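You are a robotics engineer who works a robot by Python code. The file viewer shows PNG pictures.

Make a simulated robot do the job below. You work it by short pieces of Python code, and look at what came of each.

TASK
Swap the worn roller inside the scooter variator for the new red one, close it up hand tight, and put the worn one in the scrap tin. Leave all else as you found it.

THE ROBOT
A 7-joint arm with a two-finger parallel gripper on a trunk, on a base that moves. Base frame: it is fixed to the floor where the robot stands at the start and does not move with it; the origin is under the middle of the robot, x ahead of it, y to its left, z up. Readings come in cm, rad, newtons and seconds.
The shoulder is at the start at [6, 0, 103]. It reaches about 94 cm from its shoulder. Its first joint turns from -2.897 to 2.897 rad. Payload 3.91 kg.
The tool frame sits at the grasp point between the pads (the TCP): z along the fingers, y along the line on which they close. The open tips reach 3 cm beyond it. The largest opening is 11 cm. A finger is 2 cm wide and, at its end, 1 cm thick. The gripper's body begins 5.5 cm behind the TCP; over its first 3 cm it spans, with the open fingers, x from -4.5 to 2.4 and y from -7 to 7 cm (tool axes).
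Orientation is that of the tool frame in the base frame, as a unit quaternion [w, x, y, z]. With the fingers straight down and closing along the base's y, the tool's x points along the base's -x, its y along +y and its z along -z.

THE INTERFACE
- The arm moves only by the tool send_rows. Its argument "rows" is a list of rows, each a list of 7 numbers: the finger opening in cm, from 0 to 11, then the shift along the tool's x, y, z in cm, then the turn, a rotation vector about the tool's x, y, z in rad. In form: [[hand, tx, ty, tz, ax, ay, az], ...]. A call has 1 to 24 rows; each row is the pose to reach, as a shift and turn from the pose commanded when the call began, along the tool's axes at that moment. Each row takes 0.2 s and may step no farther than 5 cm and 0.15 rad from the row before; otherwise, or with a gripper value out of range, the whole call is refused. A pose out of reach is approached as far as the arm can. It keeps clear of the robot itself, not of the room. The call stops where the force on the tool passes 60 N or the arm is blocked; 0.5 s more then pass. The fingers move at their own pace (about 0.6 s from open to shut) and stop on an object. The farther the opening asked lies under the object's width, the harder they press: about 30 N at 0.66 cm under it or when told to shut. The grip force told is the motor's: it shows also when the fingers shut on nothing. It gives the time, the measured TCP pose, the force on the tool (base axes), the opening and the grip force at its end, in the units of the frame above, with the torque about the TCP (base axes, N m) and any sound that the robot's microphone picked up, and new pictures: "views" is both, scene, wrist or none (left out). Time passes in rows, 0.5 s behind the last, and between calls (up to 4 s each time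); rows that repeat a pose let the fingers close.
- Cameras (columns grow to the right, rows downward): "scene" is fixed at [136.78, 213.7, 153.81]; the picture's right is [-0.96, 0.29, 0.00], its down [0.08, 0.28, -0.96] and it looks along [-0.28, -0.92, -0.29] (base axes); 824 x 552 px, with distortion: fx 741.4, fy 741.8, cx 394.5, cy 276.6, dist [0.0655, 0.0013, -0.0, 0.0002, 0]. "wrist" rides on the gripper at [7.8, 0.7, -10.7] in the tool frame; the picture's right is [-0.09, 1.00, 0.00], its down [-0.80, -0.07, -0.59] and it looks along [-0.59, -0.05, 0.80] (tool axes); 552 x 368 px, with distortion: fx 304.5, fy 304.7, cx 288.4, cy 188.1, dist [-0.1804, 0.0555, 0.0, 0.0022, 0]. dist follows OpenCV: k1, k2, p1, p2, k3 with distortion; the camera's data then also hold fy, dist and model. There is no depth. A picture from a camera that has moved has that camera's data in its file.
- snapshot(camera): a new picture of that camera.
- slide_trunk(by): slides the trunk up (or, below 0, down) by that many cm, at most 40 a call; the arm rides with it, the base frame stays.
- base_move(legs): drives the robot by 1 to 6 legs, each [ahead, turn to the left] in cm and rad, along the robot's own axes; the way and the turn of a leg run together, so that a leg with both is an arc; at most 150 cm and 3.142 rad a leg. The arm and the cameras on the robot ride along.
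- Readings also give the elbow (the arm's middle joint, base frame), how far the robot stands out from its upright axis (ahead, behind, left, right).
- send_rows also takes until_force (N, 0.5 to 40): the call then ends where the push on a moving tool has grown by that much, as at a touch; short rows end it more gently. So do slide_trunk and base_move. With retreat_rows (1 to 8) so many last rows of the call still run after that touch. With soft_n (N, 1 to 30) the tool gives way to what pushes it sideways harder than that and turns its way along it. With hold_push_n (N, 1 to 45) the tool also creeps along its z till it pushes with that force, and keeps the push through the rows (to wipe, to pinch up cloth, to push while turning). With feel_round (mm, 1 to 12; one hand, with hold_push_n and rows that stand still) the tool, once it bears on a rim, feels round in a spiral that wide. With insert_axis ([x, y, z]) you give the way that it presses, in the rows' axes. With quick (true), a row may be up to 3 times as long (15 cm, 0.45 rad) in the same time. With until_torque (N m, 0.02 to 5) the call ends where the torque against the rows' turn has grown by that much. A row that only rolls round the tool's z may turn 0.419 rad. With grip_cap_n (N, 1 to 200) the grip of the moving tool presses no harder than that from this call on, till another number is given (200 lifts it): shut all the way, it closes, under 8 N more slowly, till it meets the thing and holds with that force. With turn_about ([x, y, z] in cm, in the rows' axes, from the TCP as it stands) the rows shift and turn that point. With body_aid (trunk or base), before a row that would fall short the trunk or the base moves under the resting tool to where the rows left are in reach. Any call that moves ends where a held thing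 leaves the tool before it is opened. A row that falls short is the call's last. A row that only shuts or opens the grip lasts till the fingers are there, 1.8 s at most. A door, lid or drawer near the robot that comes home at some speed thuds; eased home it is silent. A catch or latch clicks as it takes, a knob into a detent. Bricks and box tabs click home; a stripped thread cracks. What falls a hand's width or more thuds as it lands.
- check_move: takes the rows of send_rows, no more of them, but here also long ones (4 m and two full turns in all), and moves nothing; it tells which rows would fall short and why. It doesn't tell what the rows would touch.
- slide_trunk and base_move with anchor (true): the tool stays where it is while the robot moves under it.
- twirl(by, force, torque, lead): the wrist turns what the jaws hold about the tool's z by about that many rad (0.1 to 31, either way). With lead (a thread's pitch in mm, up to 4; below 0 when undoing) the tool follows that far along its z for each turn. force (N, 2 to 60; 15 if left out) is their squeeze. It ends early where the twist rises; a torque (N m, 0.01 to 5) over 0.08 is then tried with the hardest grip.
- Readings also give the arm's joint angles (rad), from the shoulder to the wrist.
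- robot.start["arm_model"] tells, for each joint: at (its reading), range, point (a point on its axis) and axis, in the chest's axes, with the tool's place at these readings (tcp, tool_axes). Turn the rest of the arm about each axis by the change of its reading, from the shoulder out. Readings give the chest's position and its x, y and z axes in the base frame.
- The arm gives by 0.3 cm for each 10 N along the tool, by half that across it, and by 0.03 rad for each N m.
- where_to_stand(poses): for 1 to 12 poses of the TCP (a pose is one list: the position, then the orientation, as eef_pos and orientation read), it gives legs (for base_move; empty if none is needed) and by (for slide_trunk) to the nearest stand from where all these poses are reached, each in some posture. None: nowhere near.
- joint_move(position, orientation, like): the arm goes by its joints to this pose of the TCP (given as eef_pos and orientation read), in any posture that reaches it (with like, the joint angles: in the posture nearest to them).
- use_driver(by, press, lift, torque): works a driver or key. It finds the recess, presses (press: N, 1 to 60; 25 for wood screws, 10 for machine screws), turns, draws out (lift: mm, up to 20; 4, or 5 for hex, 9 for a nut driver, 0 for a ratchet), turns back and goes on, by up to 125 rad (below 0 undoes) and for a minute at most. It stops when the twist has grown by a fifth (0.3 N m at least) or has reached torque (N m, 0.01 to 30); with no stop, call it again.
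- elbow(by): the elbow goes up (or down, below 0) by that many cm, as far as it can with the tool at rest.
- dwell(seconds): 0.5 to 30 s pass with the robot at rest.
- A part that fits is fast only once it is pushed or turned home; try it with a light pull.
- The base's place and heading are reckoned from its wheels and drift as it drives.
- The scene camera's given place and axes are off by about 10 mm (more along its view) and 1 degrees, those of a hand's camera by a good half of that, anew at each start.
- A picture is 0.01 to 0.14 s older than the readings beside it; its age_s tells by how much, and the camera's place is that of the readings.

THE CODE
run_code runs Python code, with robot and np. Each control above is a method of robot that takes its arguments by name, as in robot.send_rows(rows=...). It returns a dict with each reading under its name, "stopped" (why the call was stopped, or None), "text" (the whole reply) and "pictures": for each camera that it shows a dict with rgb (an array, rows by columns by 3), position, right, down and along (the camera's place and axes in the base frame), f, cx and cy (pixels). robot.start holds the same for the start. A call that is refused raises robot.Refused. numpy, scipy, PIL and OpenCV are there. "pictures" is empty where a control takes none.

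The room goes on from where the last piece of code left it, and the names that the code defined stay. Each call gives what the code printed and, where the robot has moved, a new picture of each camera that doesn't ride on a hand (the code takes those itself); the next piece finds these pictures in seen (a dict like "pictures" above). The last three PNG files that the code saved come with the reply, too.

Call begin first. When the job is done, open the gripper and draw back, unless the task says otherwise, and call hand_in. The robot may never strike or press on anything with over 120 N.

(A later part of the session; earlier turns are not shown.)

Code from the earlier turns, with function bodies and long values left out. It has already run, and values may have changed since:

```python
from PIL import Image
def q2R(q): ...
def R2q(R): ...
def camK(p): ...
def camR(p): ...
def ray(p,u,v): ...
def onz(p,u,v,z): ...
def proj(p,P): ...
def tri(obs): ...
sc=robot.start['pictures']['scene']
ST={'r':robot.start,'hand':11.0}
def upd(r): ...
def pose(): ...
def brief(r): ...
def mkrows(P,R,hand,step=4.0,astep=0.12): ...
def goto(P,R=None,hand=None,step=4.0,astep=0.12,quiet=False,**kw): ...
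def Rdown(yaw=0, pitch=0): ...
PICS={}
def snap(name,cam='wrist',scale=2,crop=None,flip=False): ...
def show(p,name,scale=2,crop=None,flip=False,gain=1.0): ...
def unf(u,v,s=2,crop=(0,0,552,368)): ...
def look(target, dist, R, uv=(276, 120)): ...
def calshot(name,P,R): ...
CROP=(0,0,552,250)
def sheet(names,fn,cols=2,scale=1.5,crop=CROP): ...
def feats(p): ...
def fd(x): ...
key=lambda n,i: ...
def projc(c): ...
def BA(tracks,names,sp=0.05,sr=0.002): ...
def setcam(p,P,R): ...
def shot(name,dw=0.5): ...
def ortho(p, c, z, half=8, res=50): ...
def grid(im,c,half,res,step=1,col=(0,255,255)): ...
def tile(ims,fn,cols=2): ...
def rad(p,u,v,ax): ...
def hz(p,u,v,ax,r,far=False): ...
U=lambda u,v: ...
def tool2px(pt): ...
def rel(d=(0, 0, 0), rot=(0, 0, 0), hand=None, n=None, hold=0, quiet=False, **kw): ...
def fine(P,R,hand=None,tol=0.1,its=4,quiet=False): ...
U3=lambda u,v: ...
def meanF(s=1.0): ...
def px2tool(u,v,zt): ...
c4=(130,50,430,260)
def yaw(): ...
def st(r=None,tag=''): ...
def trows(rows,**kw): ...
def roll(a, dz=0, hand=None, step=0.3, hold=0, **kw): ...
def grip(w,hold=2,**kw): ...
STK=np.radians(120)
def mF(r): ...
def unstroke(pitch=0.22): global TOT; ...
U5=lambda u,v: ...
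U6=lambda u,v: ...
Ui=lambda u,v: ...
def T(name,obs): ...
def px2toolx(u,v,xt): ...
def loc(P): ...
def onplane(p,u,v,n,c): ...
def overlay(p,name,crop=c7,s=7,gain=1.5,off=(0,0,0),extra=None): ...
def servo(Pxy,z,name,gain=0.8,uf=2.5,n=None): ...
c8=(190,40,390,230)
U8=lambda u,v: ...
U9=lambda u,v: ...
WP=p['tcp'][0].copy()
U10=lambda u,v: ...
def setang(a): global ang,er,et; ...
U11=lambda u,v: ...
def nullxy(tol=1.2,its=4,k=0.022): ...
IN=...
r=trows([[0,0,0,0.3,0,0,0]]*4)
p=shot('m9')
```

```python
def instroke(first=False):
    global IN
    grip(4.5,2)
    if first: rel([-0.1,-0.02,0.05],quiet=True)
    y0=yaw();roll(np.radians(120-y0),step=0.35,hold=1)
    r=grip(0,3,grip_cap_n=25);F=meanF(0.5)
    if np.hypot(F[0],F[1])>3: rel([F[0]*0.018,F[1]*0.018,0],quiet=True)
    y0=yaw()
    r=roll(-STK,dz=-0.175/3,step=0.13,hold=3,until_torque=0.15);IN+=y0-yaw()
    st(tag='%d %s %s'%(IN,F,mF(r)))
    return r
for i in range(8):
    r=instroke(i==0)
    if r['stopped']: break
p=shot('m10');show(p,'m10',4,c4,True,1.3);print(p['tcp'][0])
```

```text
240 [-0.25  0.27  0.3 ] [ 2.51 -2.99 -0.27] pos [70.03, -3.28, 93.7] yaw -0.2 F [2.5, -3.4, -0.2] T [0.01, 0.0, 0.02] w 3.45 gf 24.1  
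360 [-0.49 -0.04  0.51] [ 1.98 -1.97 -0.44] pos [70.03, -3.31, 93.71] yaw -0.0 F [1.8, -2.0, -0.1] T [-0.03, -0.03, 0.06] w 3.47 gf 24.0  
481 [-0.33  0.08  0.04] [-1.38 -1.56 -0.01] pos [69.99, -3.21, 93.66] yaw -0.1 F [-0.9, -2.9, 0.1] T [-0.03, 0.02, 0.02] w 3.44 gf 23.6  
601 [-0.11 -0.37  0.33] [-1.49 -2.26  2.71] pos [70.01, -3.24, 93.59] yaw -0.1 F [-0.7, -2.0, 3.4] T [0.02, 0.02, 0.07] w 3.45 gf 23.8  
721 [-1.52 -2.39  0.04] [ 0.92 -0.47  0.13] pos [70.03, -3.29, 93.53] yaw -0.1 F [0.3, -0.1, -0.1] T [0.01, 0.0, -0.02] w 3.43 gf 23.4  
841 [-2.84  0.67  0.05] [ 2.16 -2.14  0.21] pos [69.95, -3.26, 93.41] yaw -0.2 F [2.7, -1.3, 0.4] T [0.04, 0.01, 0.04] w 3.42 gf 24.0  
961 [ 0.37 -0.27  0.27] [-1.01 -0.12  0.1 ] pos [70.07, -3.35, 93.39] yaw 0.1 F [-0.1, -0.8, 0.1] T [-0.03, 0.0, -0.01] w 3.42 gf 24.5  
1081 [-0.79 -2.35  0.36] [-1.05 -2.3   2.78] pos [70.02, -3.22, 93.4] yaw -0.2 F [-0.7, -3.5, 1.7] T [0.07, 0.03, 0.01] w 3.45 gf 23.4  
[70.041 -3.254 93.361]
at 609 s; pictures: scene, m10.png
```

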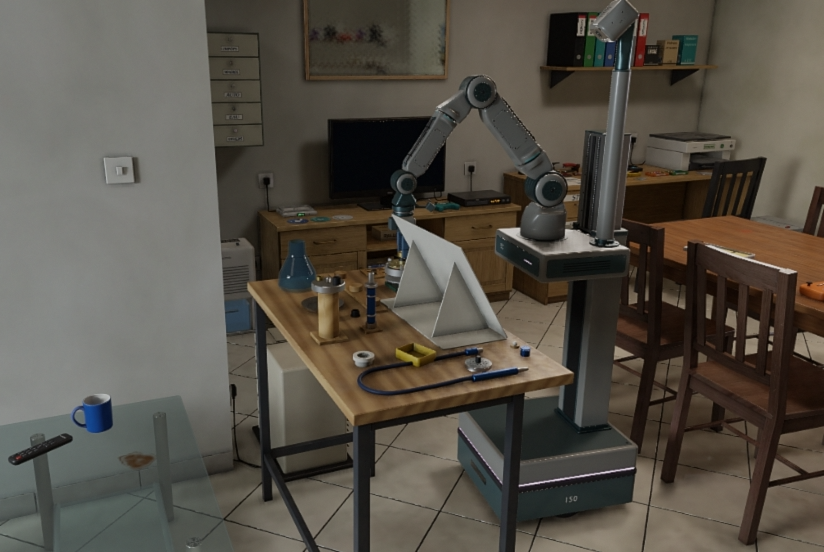

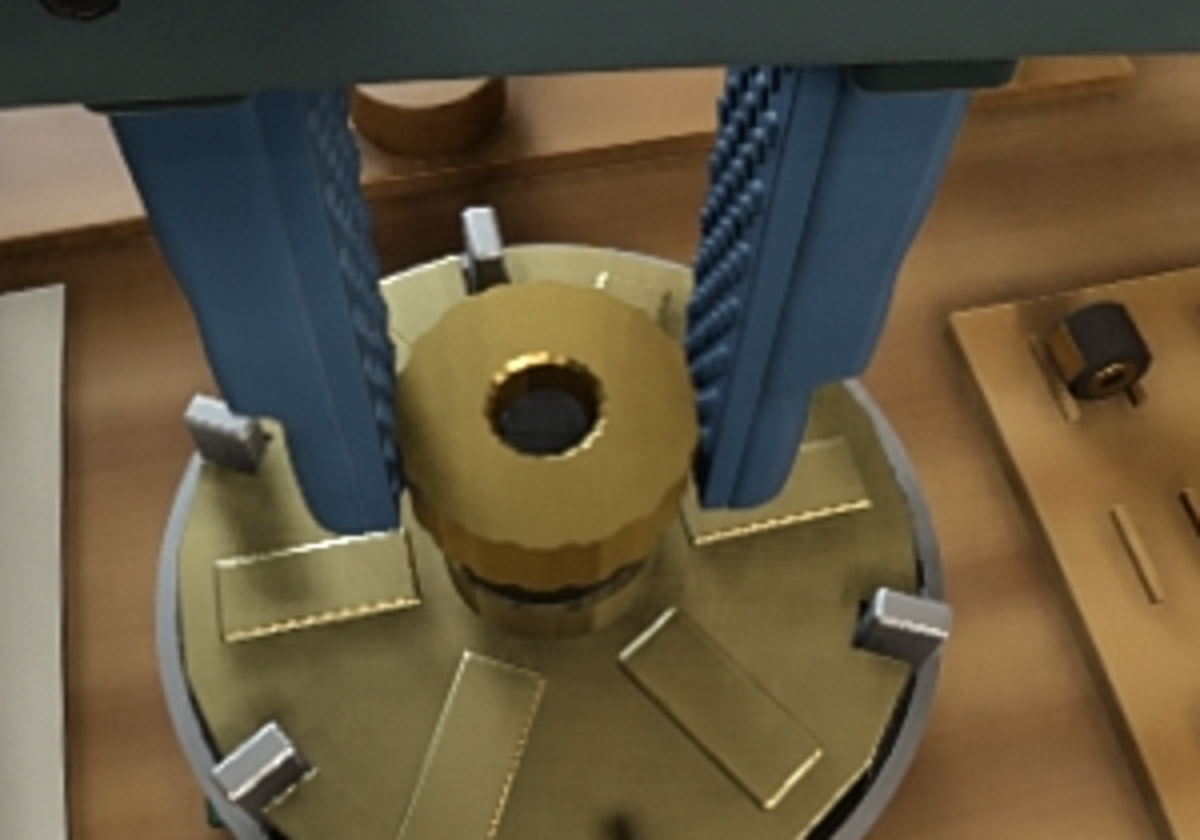

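```python
for i in range(5):
    r=instroke()
    if r['stopped']: break
p=shot('m11');show(p,'m11',4,c4,True,1.3);print(p['tcp'][0])
```

```text
1201 [-0.01  0.01  0.17] [ 0.75 -0.69  2.71] pos [70.09, -3.24, 93.33] yaw 0.2 F [0.1, -0.7, 2.9] T [0.05, 0.05, 0.05] w 3.45 gf 23.1  
1322 [-1.18 -2.03 -0.11] [ 2.44 -1.42  0.29] pos [70.15, -3.31, 93.24] yaw -0.1 F [2.4, -1.4, -0.1] T [0.08, 0.02, 0.05] w 3.43 gf 23.9  
1428 [-2.23 -1.83  0.71] [-0.7 -0.7 -0.5] pos [69.91, -3.26, 93.15] yaw 14.1 F [-0.7, -0.7, -0.5] T [0.0, 0.05, -0.18] w 3.43 gf 23.3 stopped in row 17: the torque grew by the amount asked; the commanded pose is now the measured one 
[69.908 -3.307 93.228]
at 634 s; pictures: scene, m11.png
```

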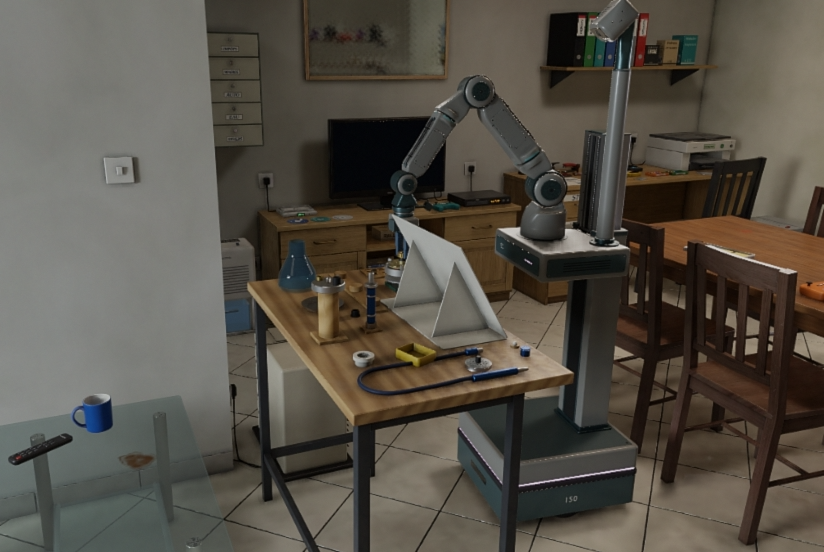

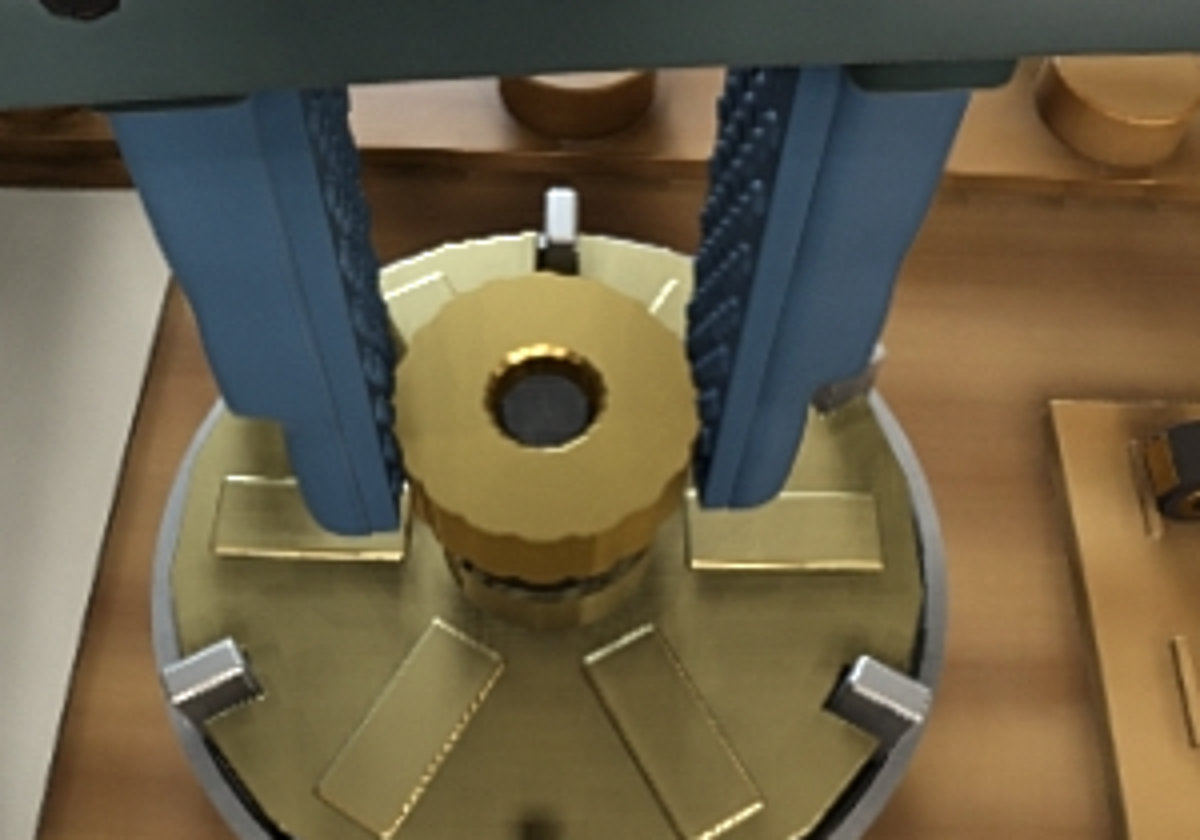

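```python
grip(4.5,2);roll(np.radians(45),step=0.3,hold=1);rel([0.06,0,0],quiet=True)
grip(0,3,grip_cap_n=40);print(nullxy(tol=2));st()
y00=yaw()
def meanT(n=4):
    v=[]
    for i in range(n): v.append(upd(robot.dwell(seconds=0.5))['wrist_torque'][2])
    return np.mean(v)
for i in range(20):
    r=roll(-0.03,step=0.015,hold=1);t=meanT(2);t=(2*t+r['wrist_torque'][2])/3
    st(r,tag='%.1f T %.3f'%(IN+y00-yaw(),t))
    if t>0.42 or r['stopped']: break
```

```text
[-1.29  0.08  0.4 ]
 pos [69.95, -3.31, 93.18] yaw 59.3 F [-1.4, -0.3, 0.6] T [-0.01, 0.04, 0.0] w 3.51 gf 30.1  
1429.4 T 0.213 pos [69.95, -3.31, 93.18] yaw 58.1 F [0.0, 0.3, 0.5] T [-0.02, -0.04, 0.2] w 3.51 gf 30.1  
1431.1 T 0.227 pos [69.95, -3.31, 93.18] yaw 56.3 F [-0.4, -0.2, 1.2] T [0.01, 0.02, 0.24] w 3.51 gf 30.5  
1432.7 T 0.217 pos [69.95, -3.31, 93.18] yaw 54.8 F [-0.6, -0.4, 0.1] T [0.04, -0.01, 0.25] w 3.51 gf 29.9  
1434.2 T 0.263 pos [69.95, -3.31, 93.18] yaw 53.2 F [-0.2, -0.6, 0.4] T [-0.02, 0.0, 0.29] w 3.51 gf 30.1  
1436.1 T 0.303 pos [69.95, -3.31, 93.18] yaw 51.3 F [0.4, -0.5, -0.2] T [-0.02, -0.01, 0.32] w 3.51 gf 30.2  
1437.9 T 0.293 pos [69.95, -3.31, 93.18] yaw 49.5 F [-1.2, -1.0, 0.3] T [0.0, -0.01, 0.29] w 3.51 gf 29.6  
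1439.5 T 0.287 pos [69.95, -3.31, 93.18] yaw 47.9 F [-2.5, 0.3, 1.3] T [0.01, 0.0, 0.31] w 3.51 gf 30.0  
1441.2 T 0.297 pos [69.95, -3.31, 93.18] yaw 46.3 F [-2.4, 0.8, 0.5] T [-0.02, 0.0, 0.31] w 3.51 gf 29.6  
1442.9 T 0.310 pos [69.96, -3.31, 93.18] yaw 44.6 F [-3.2, 1.3, 3.4] T [-0.04, 0.04, 0.33] w 3.51 gf 30.4  
1444.6 T 0.313 pos [69.98, -3.29, 93.18] yaw 42.8 F [-1.8, 0.5, 0.9] T [0.01, 0.0, 0.31] w 3.51 gf 30.4  
1446.6 T 0.300 pos [70.1, -3.17, 93.17] yaw 40.9 F [-0.7, -0.4, 0.6] T [-0.03, -0.01, 0.32] w 3.51 gf 30.0  
1448.4 T 0.257 pos [70.11, -3.17, 93.17] yaw 39.0 F [-0.3, 0.3, -0.4] T [0.04, 0.0, 0.25] w 3.5 gf 30.2  
1449.7 T 0.220 pos [70.13, -3.16, 93.17] yaw 37.7 F [-0.4, 0.6, 0.4] T [0.02, 0.01, 0.2] w 3.48 gf 29.6  
1451.9 T 0.167 pos [70.12, -3.18, 93.17] yaw 35.5 F [-0.2, -0.5, 0.7] T [-0.01, 0.01, 0.18] w 3.48 gf 30.2  
1453.7 T 0.057 pos [70.12, -3.18, 93.17] yaw 33.7 F [-0.6, 1.4, 0.3] T [0.03, 0.01, 0.07] w 3.47 gf 30.1  
1455.3 T 0.077 pos [70.08, -3.21, 93.17] yaw 32.2 F [0.6, 1.7, 0.1] T [0.04, -0.03, 0.05] w 3.45 gf 29.5  
1456.6 T 0.290 pos [70.05, -3.22, 93.16] yaw 30.9 F [0.5, -0.1, 0.6] T [-0.02, 0.04, 0.33] w 3.46 gf 30.5  
1458.2 T 0.480 pos [70.08, -3.2, 93.16] yaw 29.2 F [0.0, 0.1, 0.5] T [-0.01, 0.03, 0.51] w 3.46 gf 30.0
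at 669 s; pictures: scene
```

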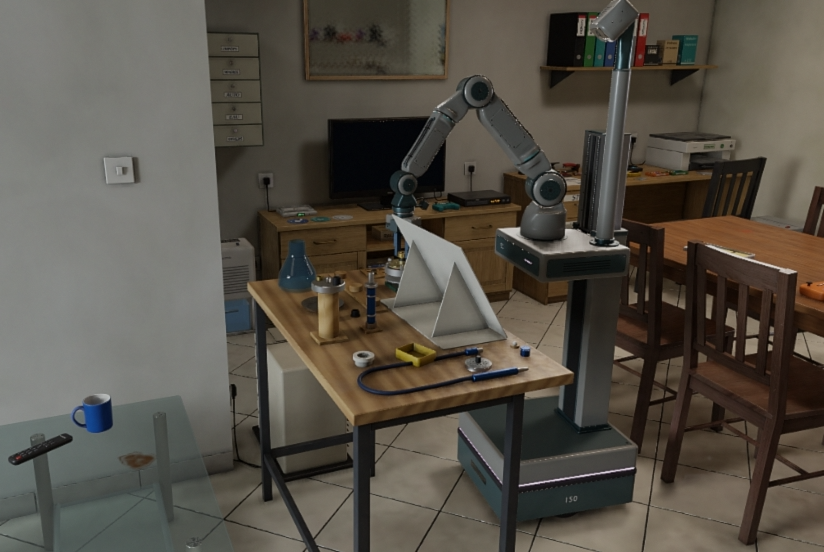

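```python
print(r['text'])
r=roll(-0.018,step=0.009,hold=1);print(r['text']);print(meanT(3))
r=roll(0.06,step=0.02,hold=1);st()
grip(5.0,3);st();p=shot('m12');show(p,'m12',4,c4,True,1.3)
```

```text
clock: 667.8
eef_pos: [70.08, -3.2, 93.16]
orientation: [-0.002, -0.252, 0.968, -0.001]
ft_force: [0.0, 0.1, 0.5]
wrist_torque: [-0.01, 0.03, 0.51]
gripper_width: 3.46
gripper_force: 30.0
joint angles: [0.236, 0.597, 0.206, 1.963, -0.208, 0.606, -0.403]
elbow: [47.35, -4.76, 140.18]
joints allow a turn about the tool's z of: [4.538, -3.316]
trunk travel left (down, up): [-55.6, 5.4]
robot x, y, heading: [17.27, 0.32, -0.001]
stands out: [57.8, 25.0, 25.8, 25.8]
chest position: [17.38, 0.0, 111.23]
chest axes: [[1.0, -0.0005, -0.0001], [0.0005, 1.0, 0.0], [0.0001, 0.0, 1.0]]
clock: 669.4
eef_pos: [70.09, -3.2, 93.16]
orientation: [-0.003, -0.247, 0.969, 0.0]
ft_force: [1.0, -0.1, 1.2]
wrist_torque: [0.03, 0.02, 0.6]
gripper_width: 3.44
gripper_force: 30.2
joint angles: [0.232, 0.597, 0.202, 1.963, -0.204, 0.606, -0.393]
elbow: [47.42, -4.82, 140.44]
joints allow a turn about the tool's z of: [4.538, -3.316]
trunk travel left (down, up): [-55.6, 5.4]
robot x, y, heading: [17.27, 0.32, -0.001]
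stands out: [57.8, 25.0, 25.8, 25.8]
chest position: [17.38, 0.0, 111.23]
chest axes: [[1.0, -0.0006, -0.0001], [0.0006, 1.0, 0.0], [0.0001, 0.0, 1.0]]
0.5833333333333334
 pos [70.09, -3.2, 93.16] yaw 30.1 F [0.2, 0.9, 0.1] T [-0.04, -0.01, -0.3] w 3.44 gf 30.1  
 pos [70.1, -3.19, 93.15] yaw 30.7 F [0.3, -0.2, -0.1] T [0.0, 0.0, -0.03] w 5.03 gf 0.1
at 673 s; pictures: scene, m12.png
```

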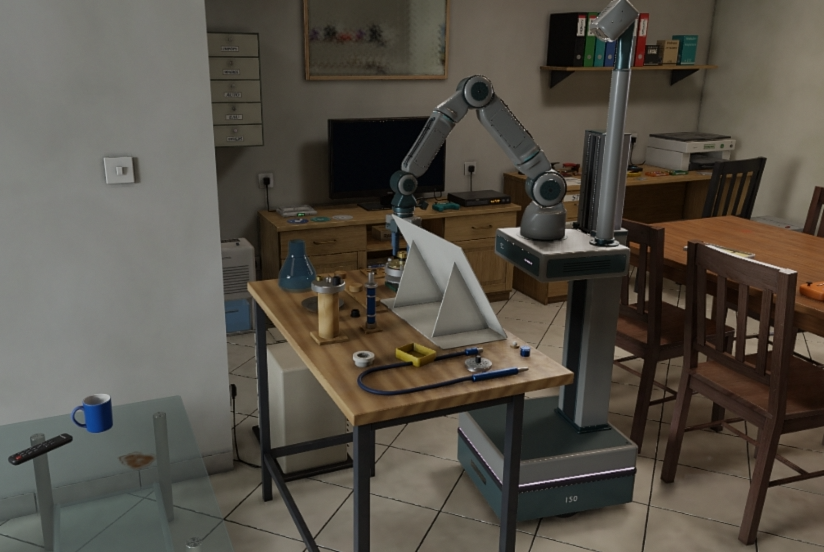

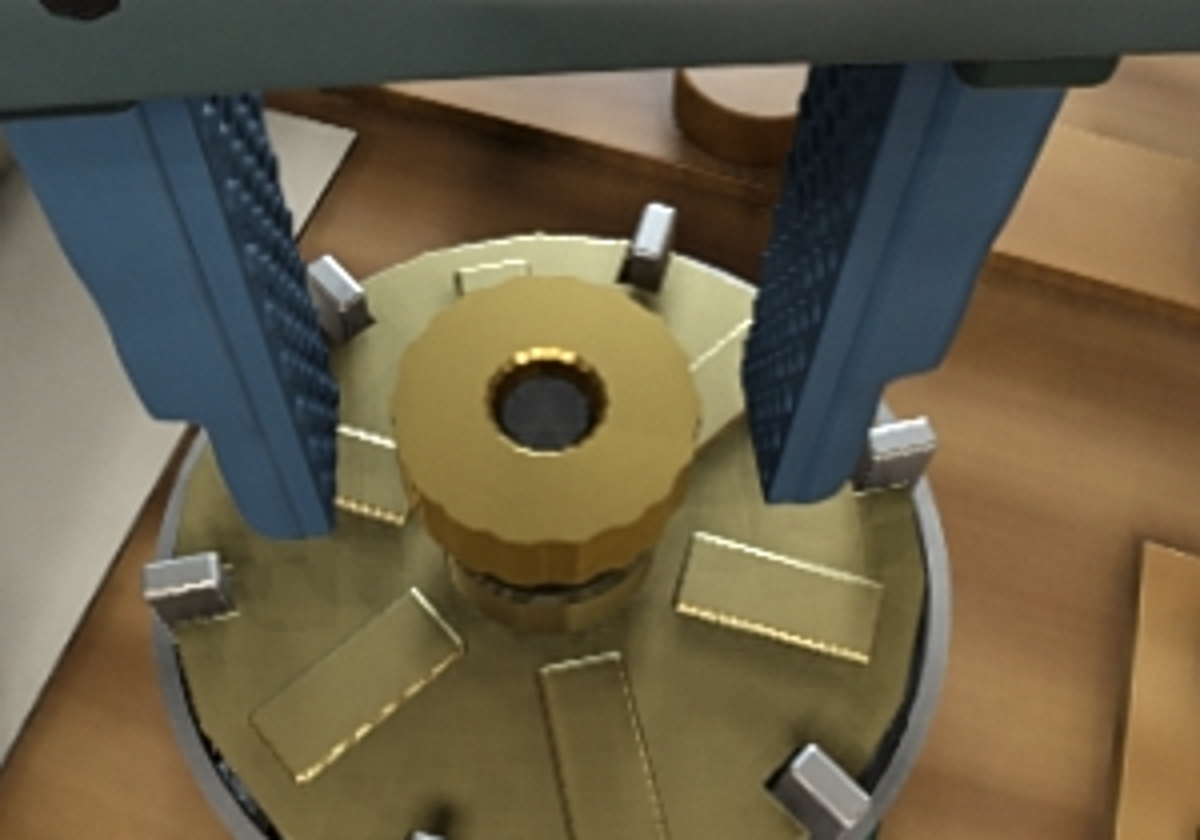

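```python
grip(0,3,grip_cap_n=40);print(nullxy(tol=2));st()
y00=yaw()
for i in range(14):
    r=roll(-0.018,step=0.009,hold=1);t=meanT(2);t=(2*t+r['wrist_torque'][2])/3
    st(r,tag='%.1f T %.3f'%(y00-yaw(),t))
    if t>0.5 or r['stopped']: break
```

```text
[ 0.16 -0.33  0.53]
 pos [70.1, -3.19, 93.15] yaw 30.7 F [-0.4, -0.2, -0.2] T [0.01, 0.01, 0.0] w 3.41 gf 29.9  
0.5 T 0.280 pos [70.1, -3.19, 93.15] yaw 30.3 F [-1.3, -0.3, 0.7] T [0.0, -0.01, 0.29] w 3.41 gf 29.5  
1.4 T 0.270 pos [70.1, -3.19, 93.15] yaw 29.3 F [-0.9, -0.4, 0.7] T [0.03, -0.01, 0.27] w 3.41 gf 30.1  
1.9 T 0.493 pos [70.1, -3.2, 93.15] yaw 28.9 F [0.4, 1.0, 0.3] T [-0.01, 0.03, 0.52] w 3.41 gf 30.3  
2.6 T 0.580 pos [70.09, -3.21, 93.15] yaw 28.1 F [-2.4, 1.8, 0.8] T [0.01, 0.01, 0.61] w 3.41 gf 30.3
at 682 s; pictures: scene
```

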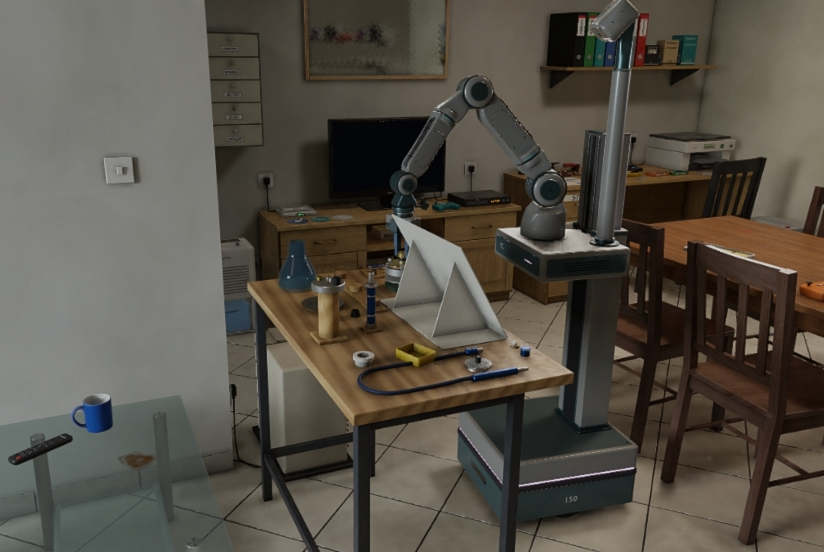

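```python
grip(5.0,3);st();rel([0,0,6],n=6,quiet=True)
goto([67,-10,103],Rdown(60,15),hand=11,quiet=True)
P1,R1=PICS['s1']['tcp']
goto(P1+[0,0,4],R1,quiet=True);fine(P1,R1,tol=0.15,its=3)
p=shot('s2')
tile([np.array(Image.fromarray(np.clip(PICS[n]['rgb']*1.3,0,255).astype(np.uint8)).crop((180,10,370,180)).resize((855,765),Image.BICUBIC).rotate(180)) for n in ('s1','s2')],'r.png')
```

```text
pos [70.11, -3.32, 93.16] yaw 26.7 F [0.4, -0.2, 0.3] T [0.0, 0.02, -0.01] w 5.06 gf 0.0  
t 688.5 pos [66.31, -10.43, 95.88] q [0.27, -0.571, 0.746, 0.209] F [0.3, 0.4, -0.6] T [-0.01, 0.01, 0.02] w 10.98 gf 0.1 stop None
   > joints allow a turn about the tool's z of: [5.585, -2.094]
at 689 s; pictures: scene, r.png
```

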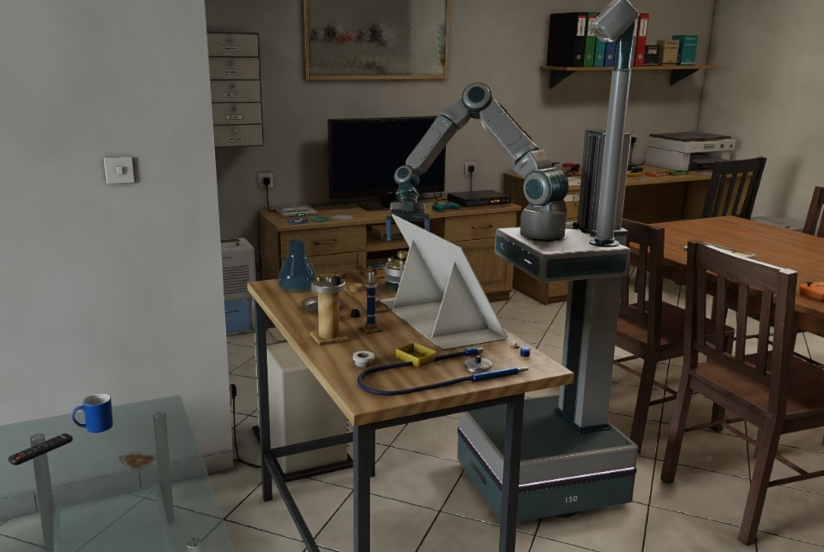

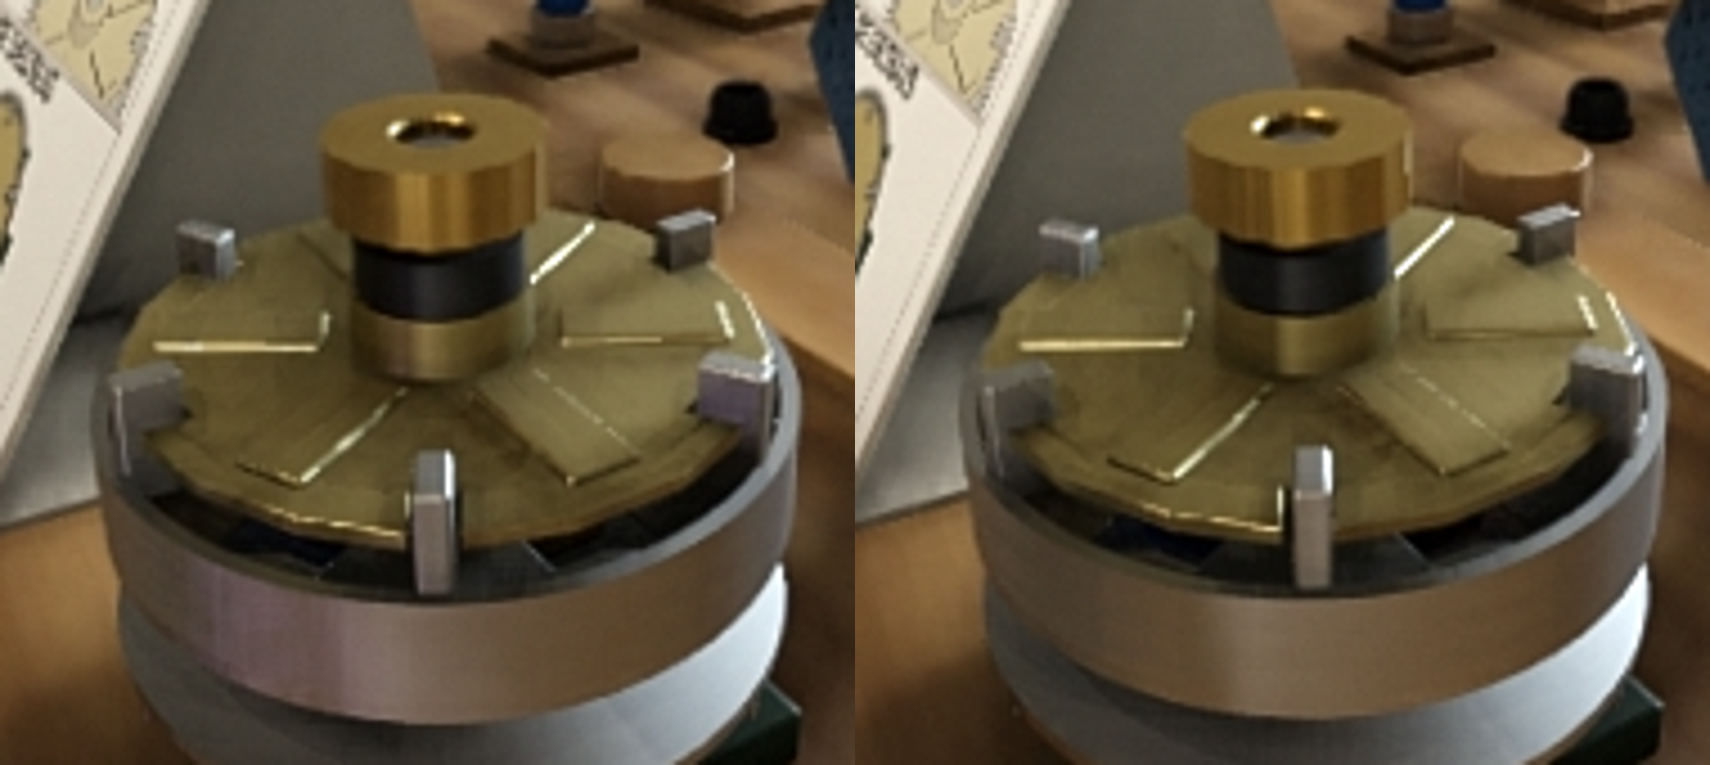

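```python
p0,R0=pose();goto(p0+[0,-2,10],R0,quiet=True);goto([58,-10,120],Rdown(30,0),quiet=True)
goto([42,25,122],Rdown(80,0),quiet=True);p=shot('h1');show(p,'h1',2.5,CROP,True,1.3)
goto([35,30,122],Rdown(125,0),quiet=True);p=shot('h2');show(p,'h2',2.5,CROP,True,1.3)
print(ST['r']['text'])
for nm,uv in [('chair leg',(745,540)),('chair leg2',(668,478)),('table leg FL',(508,560)),('table leg FR',(370,478)),('base',(633,505)),('base',(512,528)),('base',(458,462))]: print(nm,onz(sc,*uv,0).round(1))
print('leg top',onz(sc,515,400,76))
print('tin',tri([(PICS['f1'],*unf(640,314,2.5,CROP)),(sc,416,350)]))
print('board TL',tri([(PICS['f1'],*unf(650,377,2.5,CROP)),(sc,460,247)]))
```

```text
clock: 698.6
eef_pos: [35.04, 30.18, 122.12]
orientation: [-0.001, 0.887, -0.461, -0.002]
ft_force: [-0.3, 0.6, 0.0]
mean force: [-0.33, 0.45, 0.14]
wrist_torque: [-0.01, 0.03, -0.05]
gripper_width: 10.98
gripper_force: 0.1
joint angles: [-0.028, -0.321, 0.939, 2.023, 0.269, 1.321, -1.311]
elbow: [13.71, 2.91, 147.85]
trunk travel left (down, up): [-55.6, 5.4]
robot x, y, heading: [17.27, 0.32, -0.001]
stands out: [25.0, 25.0, 35.6, 25.8]
chest position: [17.37, 0.02, 111.2]
chest axes: [[1.0, -0.0007, 0.0], [0.0007, 1.0, -0.0001], [0.0, 0.0001, 1.0]]
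chair leg [-34.  43.   0.]
chair leg2 [-33.1   5.    0. ]
table leg FL [44.8 31.6  0. ]
table leg FR [ 74.6 -26.    0. ]
base [-10.4  16.6   0. ]
base [36.5 17.   0. ]
base [ 38.6 -27.2   0. ]
leg top [64.268 70.015 76.   ]
tin (array([82.805, 52.75 , 83.837]), [array([-0.8,  1. ]), array([0.8, 0.3])])
board TL (array([ 70.316,  48.557, 108.072]), [array([-0.8,  1. ]), array([0.4, 0.1])])
at 699 s; pictures: scene, h1.png, h2.png
```

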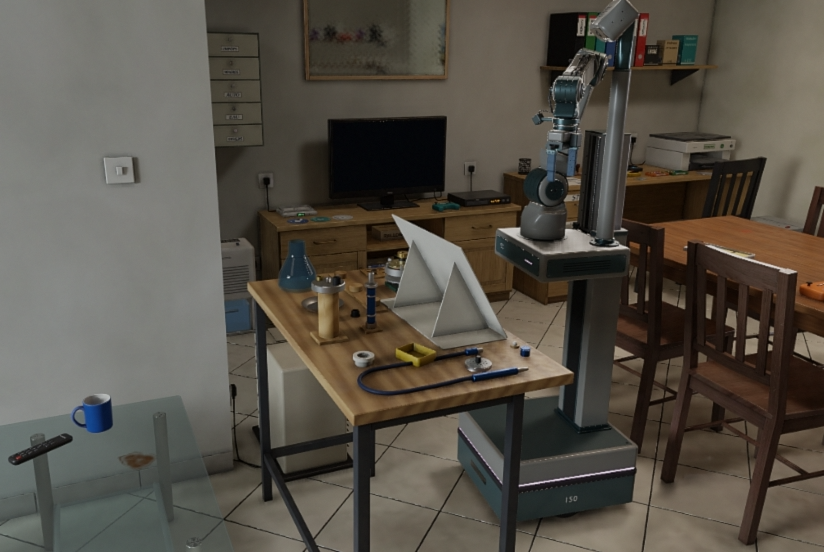

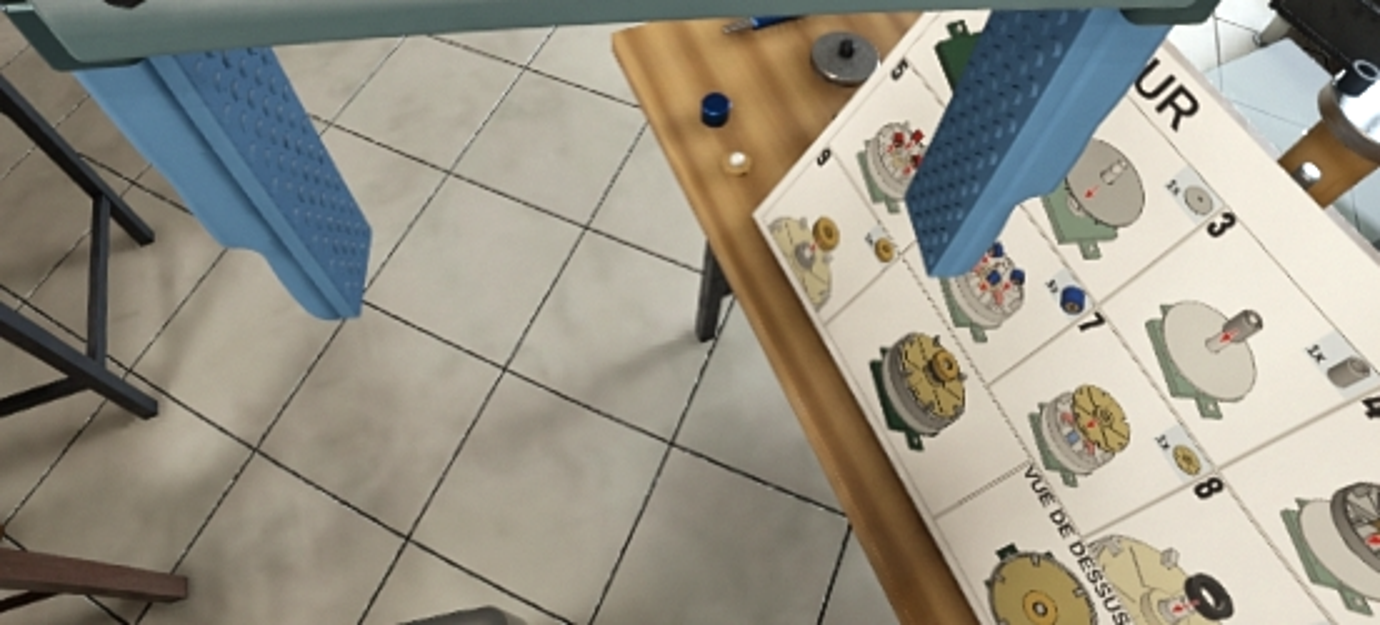

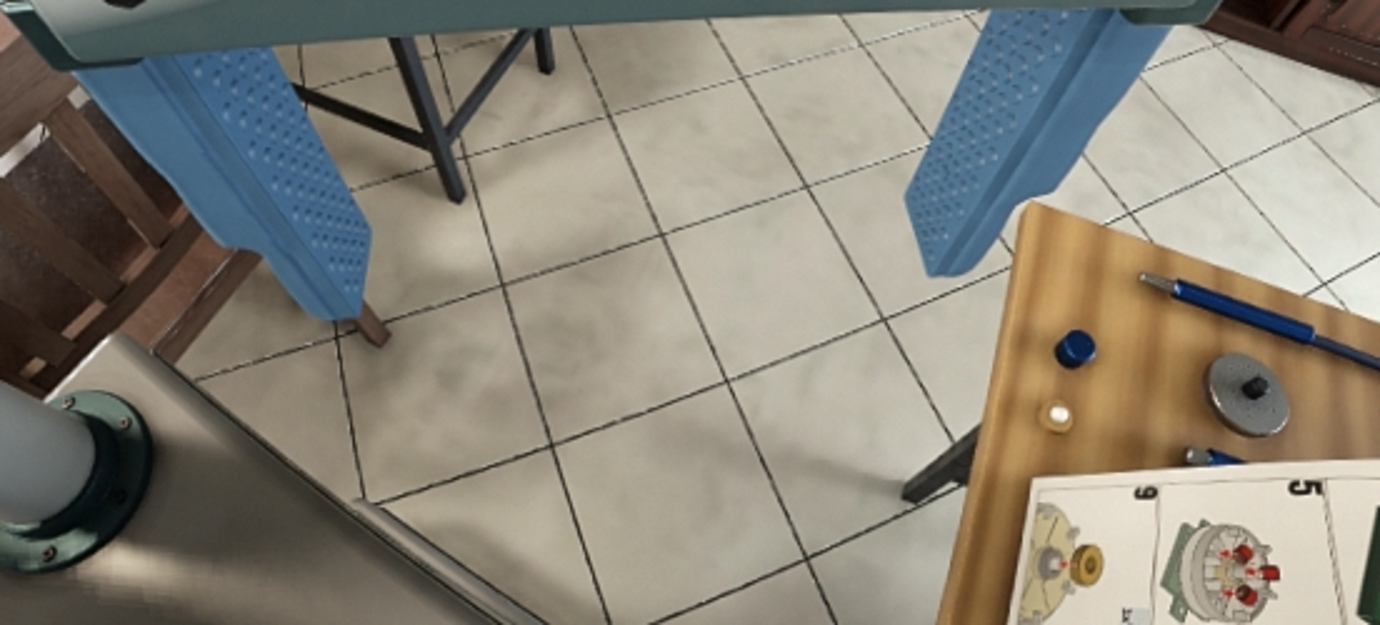

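```python
UC=lambda u,v:unf(u,v,2.5,CROP)
h1,h2=PICS['h1'],PICS['h2']
print('table leg',onz(h1,*UC(704,340),0),onz(h2,*UC(908,500),0))
print('chair',onz(h1,*UC(186,588),0),onz(h2,*UC(383,343),0))
print('stool',onz(h1,*UC(155,410),0),onz(h2,*UC(457,200),0),onz(h2,*UC(547,72),0))
print('table corner',onz(h1,*UC(613,35),80.4),onz(h2,*UC(1030,202),80.4))
print('cabinet',onz(h2,*UC(1200,22),0),onz(h2,*UC(1378,85),0))
f1=PICS['f1']
print('tin rim',[onz(f1,*UC(*uv),83.5).round(1) for uv in [(574,282),(690,261),(709,343),(590,369)]])
print('far corner',onz(f1,*UC(452,54),80.4))
print(robot.where_to_stand(poses=[[82.5,52,85]+R2q(Rdown(0,0)),[82.5,52,115]+R2q(Rdown(0,0))])['text'])
```

```text
table leg [63.175 68.028  0.   ] [63.892 67.714  0.   ]
chair [-32.112  44.771   0.   ] [-31.811  44.324   0.   ]
stool [-39.926  77.455   0.   ] [-39.962  76.917   0.   ] [-44.699 116.114   0.   ]
table corner [49.644 69.515 80.4  ] [49.725 69.424 80.4  ]
cabinet [ 98.501 227.864   0.   ] [150.275 232.497   0.   ]
tin rim [array([83.9, 57.9, 83.5]), array([87.5, 50.5, 83.5]), array([81.8, 47.9, 83.5]), array([78.2, 55. , 83.5])]
far corner [104.458  76.789  80.4  ]
legs: [[0.0, 0.588], [27.04, 0.0], [0.0, -0.588]]
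by: 0.0
at 699 s; pictures: scene
```

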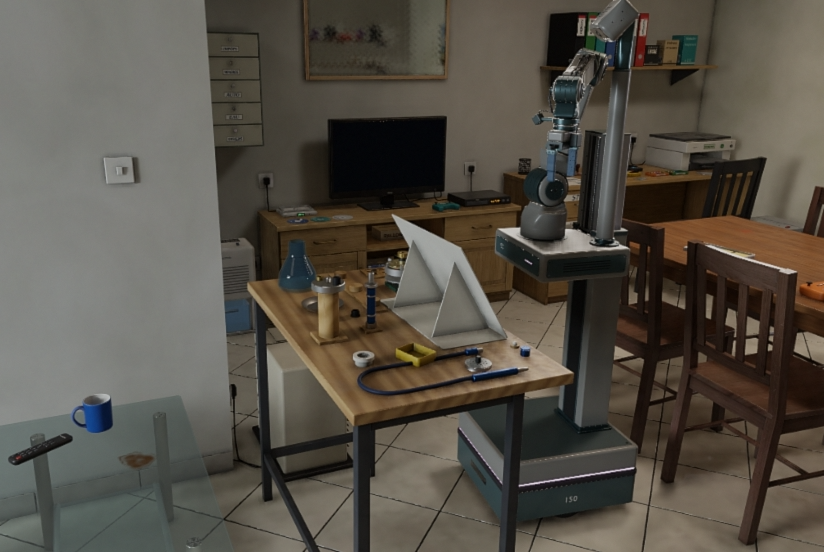

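```python
goto([42,20,122],Rdown(80,0),quiet=True);goto([60,-12,118],Rdown(80,0),hand=2.8,quiet=True)
RW=Rdown(97,0)
goto([74,-16.4,98],RW,quiet=True);goto([76.1,-16.3,89],RW,quiet=True,step=2)
r,F=servo(WP,86.8,'a5',uf=3,n=6)
show(PICS['a5'],'a5',5,c8,True,1.7)
```

```text
a5 [13.61  4.28 87.  ] [ 76.13 -16.19  87.  ] yaw 96.6 [ 0.03 -0.32  0.03] None
at 709 s; pictures: scene, a5.png
```

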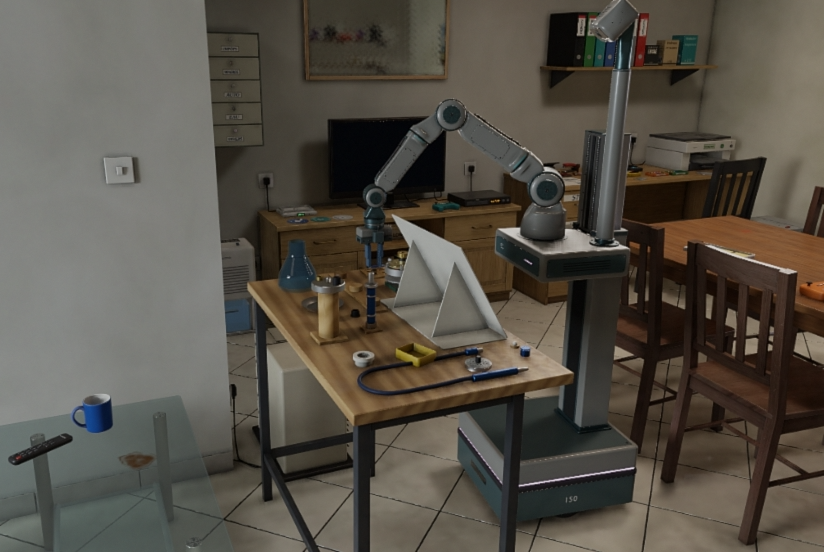

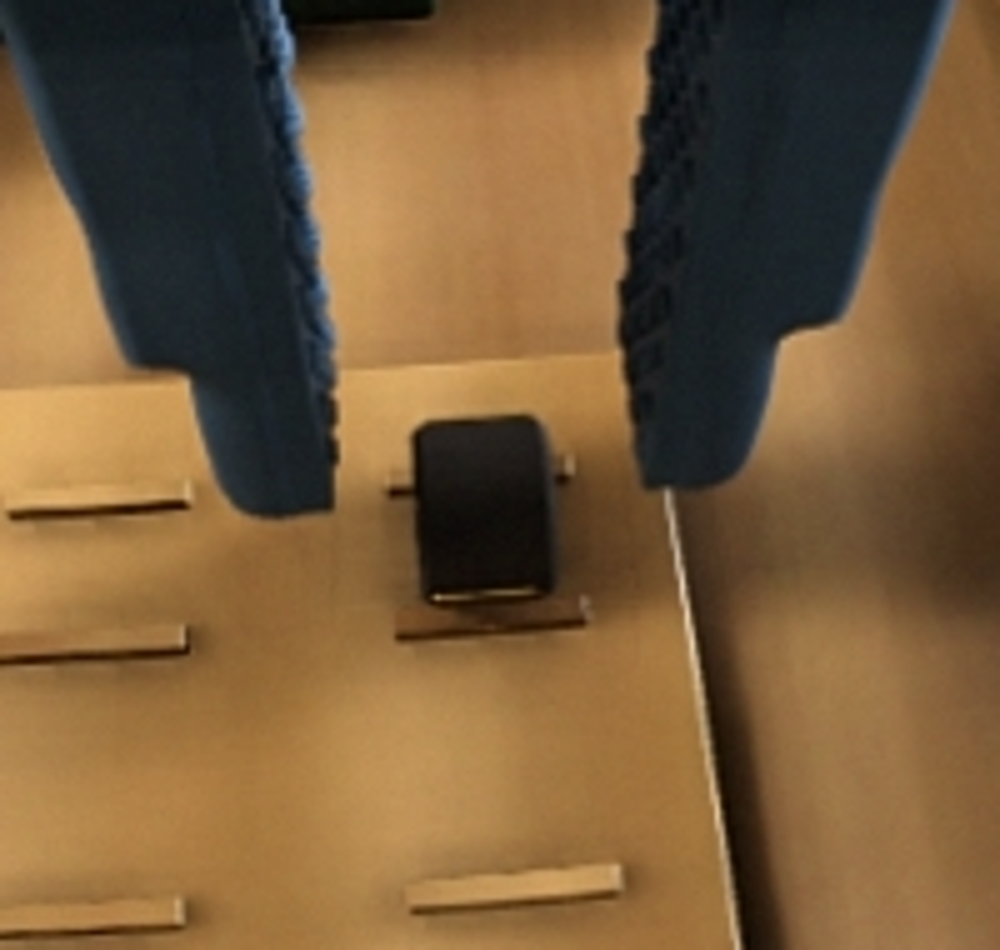

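```python
WC=onz(PICS['a5'],*U9(485,508),81.85);print(WC)
r,F=servo(WC,85.5,'a6',uf=3,n=6);r,F=servo(WC,84.6,'a6',uf=3,gain=0.6)
grip(0,3,grip_cap_n=18);print(meanF(0.6));st()
rel([0,0,3],n=6,quiet=True);shot('a7');st()
goto([72,-16,100],RW,quiet=True);goto([58,-10,121],Rdown(30,0),quiet=True);goto([50,0,122],Rdown(0,0));shot('a8');print(ST['r']['text'])
tile([np.array(Image.fromarray(np.clip(PICS[k]['rgb']*1.5,0,255).astype(np.uint8)).crop((190,40,390,230)).resize((600,570),Image.BICUBIC).rotate(180)) for k in ('a7','a8')],'r.png')
```

```text
[ 76.163 -16.125  81.85 ]
a6 [13.46  4.14 85.34] [ 75.97 -16.06  85.34] yaw 96.6 [-0.12 -0.07  0.12] None
a6 [13.65  4.19 84.71] [ 76.05 -16.25  84.71] yaw 96.6 [-0.03 -0.06 -0.06] None
[ 0.54 -0.15  0.51]
 pos [76.09, -16.14, 84.71] yaw 96.6 F [-0.1, -0.2, 0.6] T [-0.02, -0.02, 0.0] w 1.39 gf 17.1  
 pos [76.18, -16.15, 87.83] yaw 96.6 F [0.8, -0.2, -0.1] T [-0.03, -0.03, 0.0] w 1.39 gf 16.9  
t 723.9 pos [49.89, -0.14, 122.25] q [0.003, 0.002, 1.0, 0.0] F [-1.0, -0.9, -0.1] T [0.01, -0.02, -0.02] w 1.39 gf 17.1 stop None
   > joints allow a turn about the tool's z of: [1.222, -3.142]
clock: 724.4
eef_pos: [49.88, -0.14, 122.27]
orientation: [0.003, 0.001, 1.0, 0.0]
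ft_force: [-0.3, 0.9, -0.2]
mean force: [0.15, 0.18, -0.28]
wrist_torque: [0.0, 0.0, -0.01]
gripper_width: 1.39
gripper_force: 17.2
joint angles: [0.33, -0.332, 0.241, 2.159, 0.079, 1.3, -0.12]
elbow: [15.25, 3.68, 148.23]
trunk travel left (down, up): [-55.6, 5.4]
robot x, y, heading: [17.27, 0.32, -0.001]
stands out: [37.0, 25.0, 25.8, 25.8]
chest position: [17.38, 0.16, 111.0]
chest axes: [[1.0, -0.0007, 0.0], [0.0007, 1.0, -0.0001], [0.0, 0.0001, 1.0]]
at 724 s; pictures: scene, r.png
```

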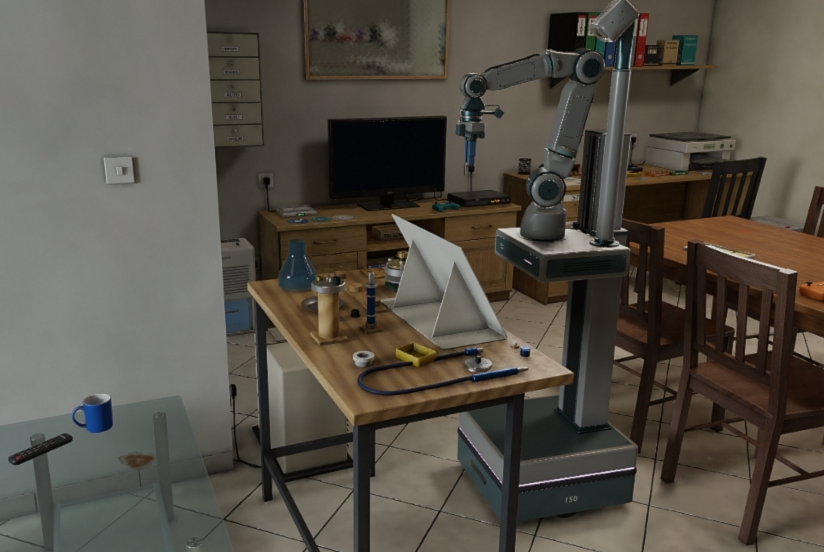

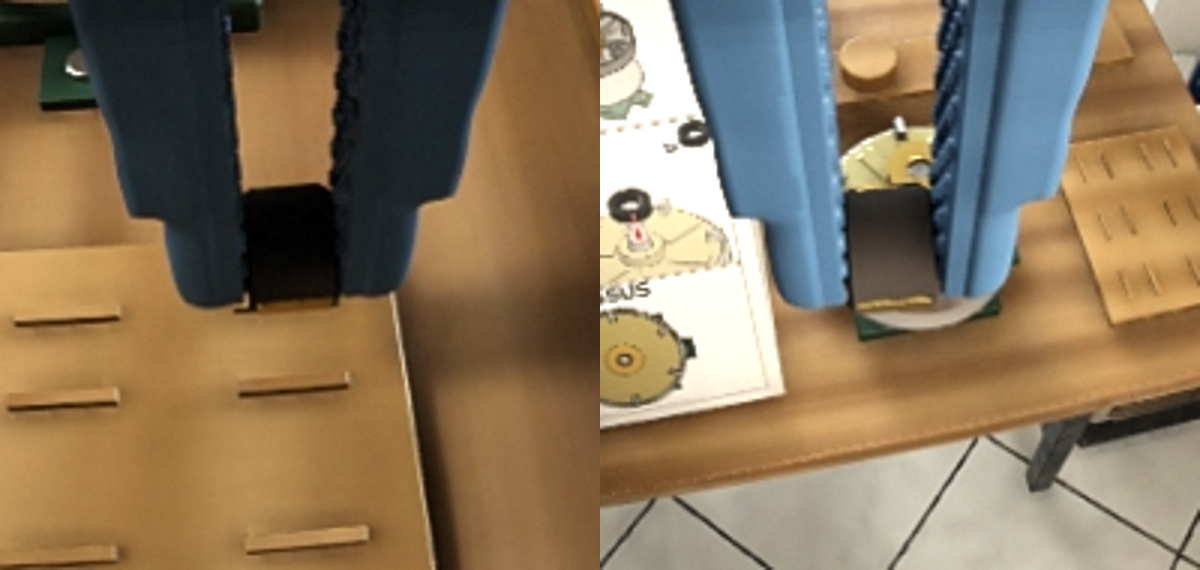

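```python
def bm(legs):
    r=upd(robot.base_move(legs=legs));print(r['stopped'],r['robot x, y, heading'],r['eef_pos'],r['gripper_width']);return r
r=bm([[-5,0],[0,1.571]])
if not r['stopped']: r=bm([[55,0]])
p=shot('h3');show(p,'h3',2.5,CROP,True,1.2)
```

```text
None [12.35, 0.04, 1.569] [12.7, 32.65, 122.09] 1.39
None [12.25, 54.98, 1.566] [12.85, 87.47, 122.04] 1.38
at 733 s; pictures: scene, h3.png
```

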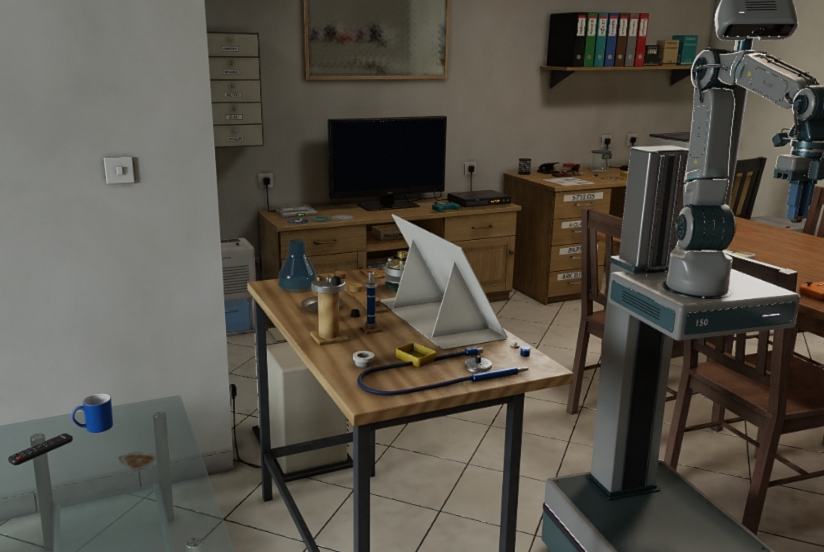

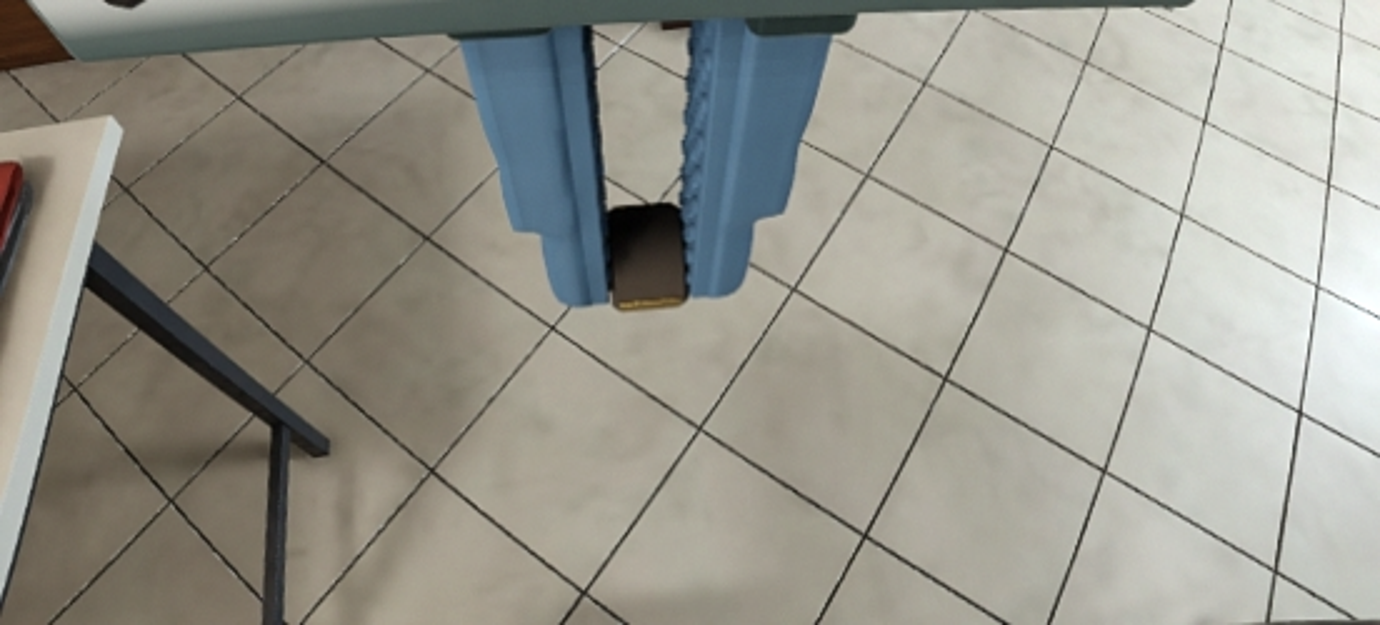

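```python
r=bm([[52,0],[0,-1.566]])
if not r['stopped']: r=bm([[36,0]])
goto([76,82,120],Rdown(-55,0))
p=shot('h4');show(p,'h4',2.5,CROP,True,1.2);print(ST['r']['joint angles'],ST['r']['elbow'])
```

```text
None [12.41, 107.56, -0.005] [45.06, 107.01, 121.98] 1.38
None [48.8, 106.87, 0.0] [81.01, 106.86, 122.11] 1.38
t 744.6 pos [76.01, 82.05, 120.26] q [0.0, 0.461, 0.887, 0.001] F [-0.5, 0.4, 0.0] T [0.02, 0.02, -0.03] w 1.38 gf 16.9 stop None
   > joints allow a turn about the tool's z of: [2.967, -3.142]
[0.691, -0.127, -0.154, 2.049, -0.019, 1.22, 0.12] [53.24, 107.63, 149.24]
at 745 s; pictures: scene, h4.png
```

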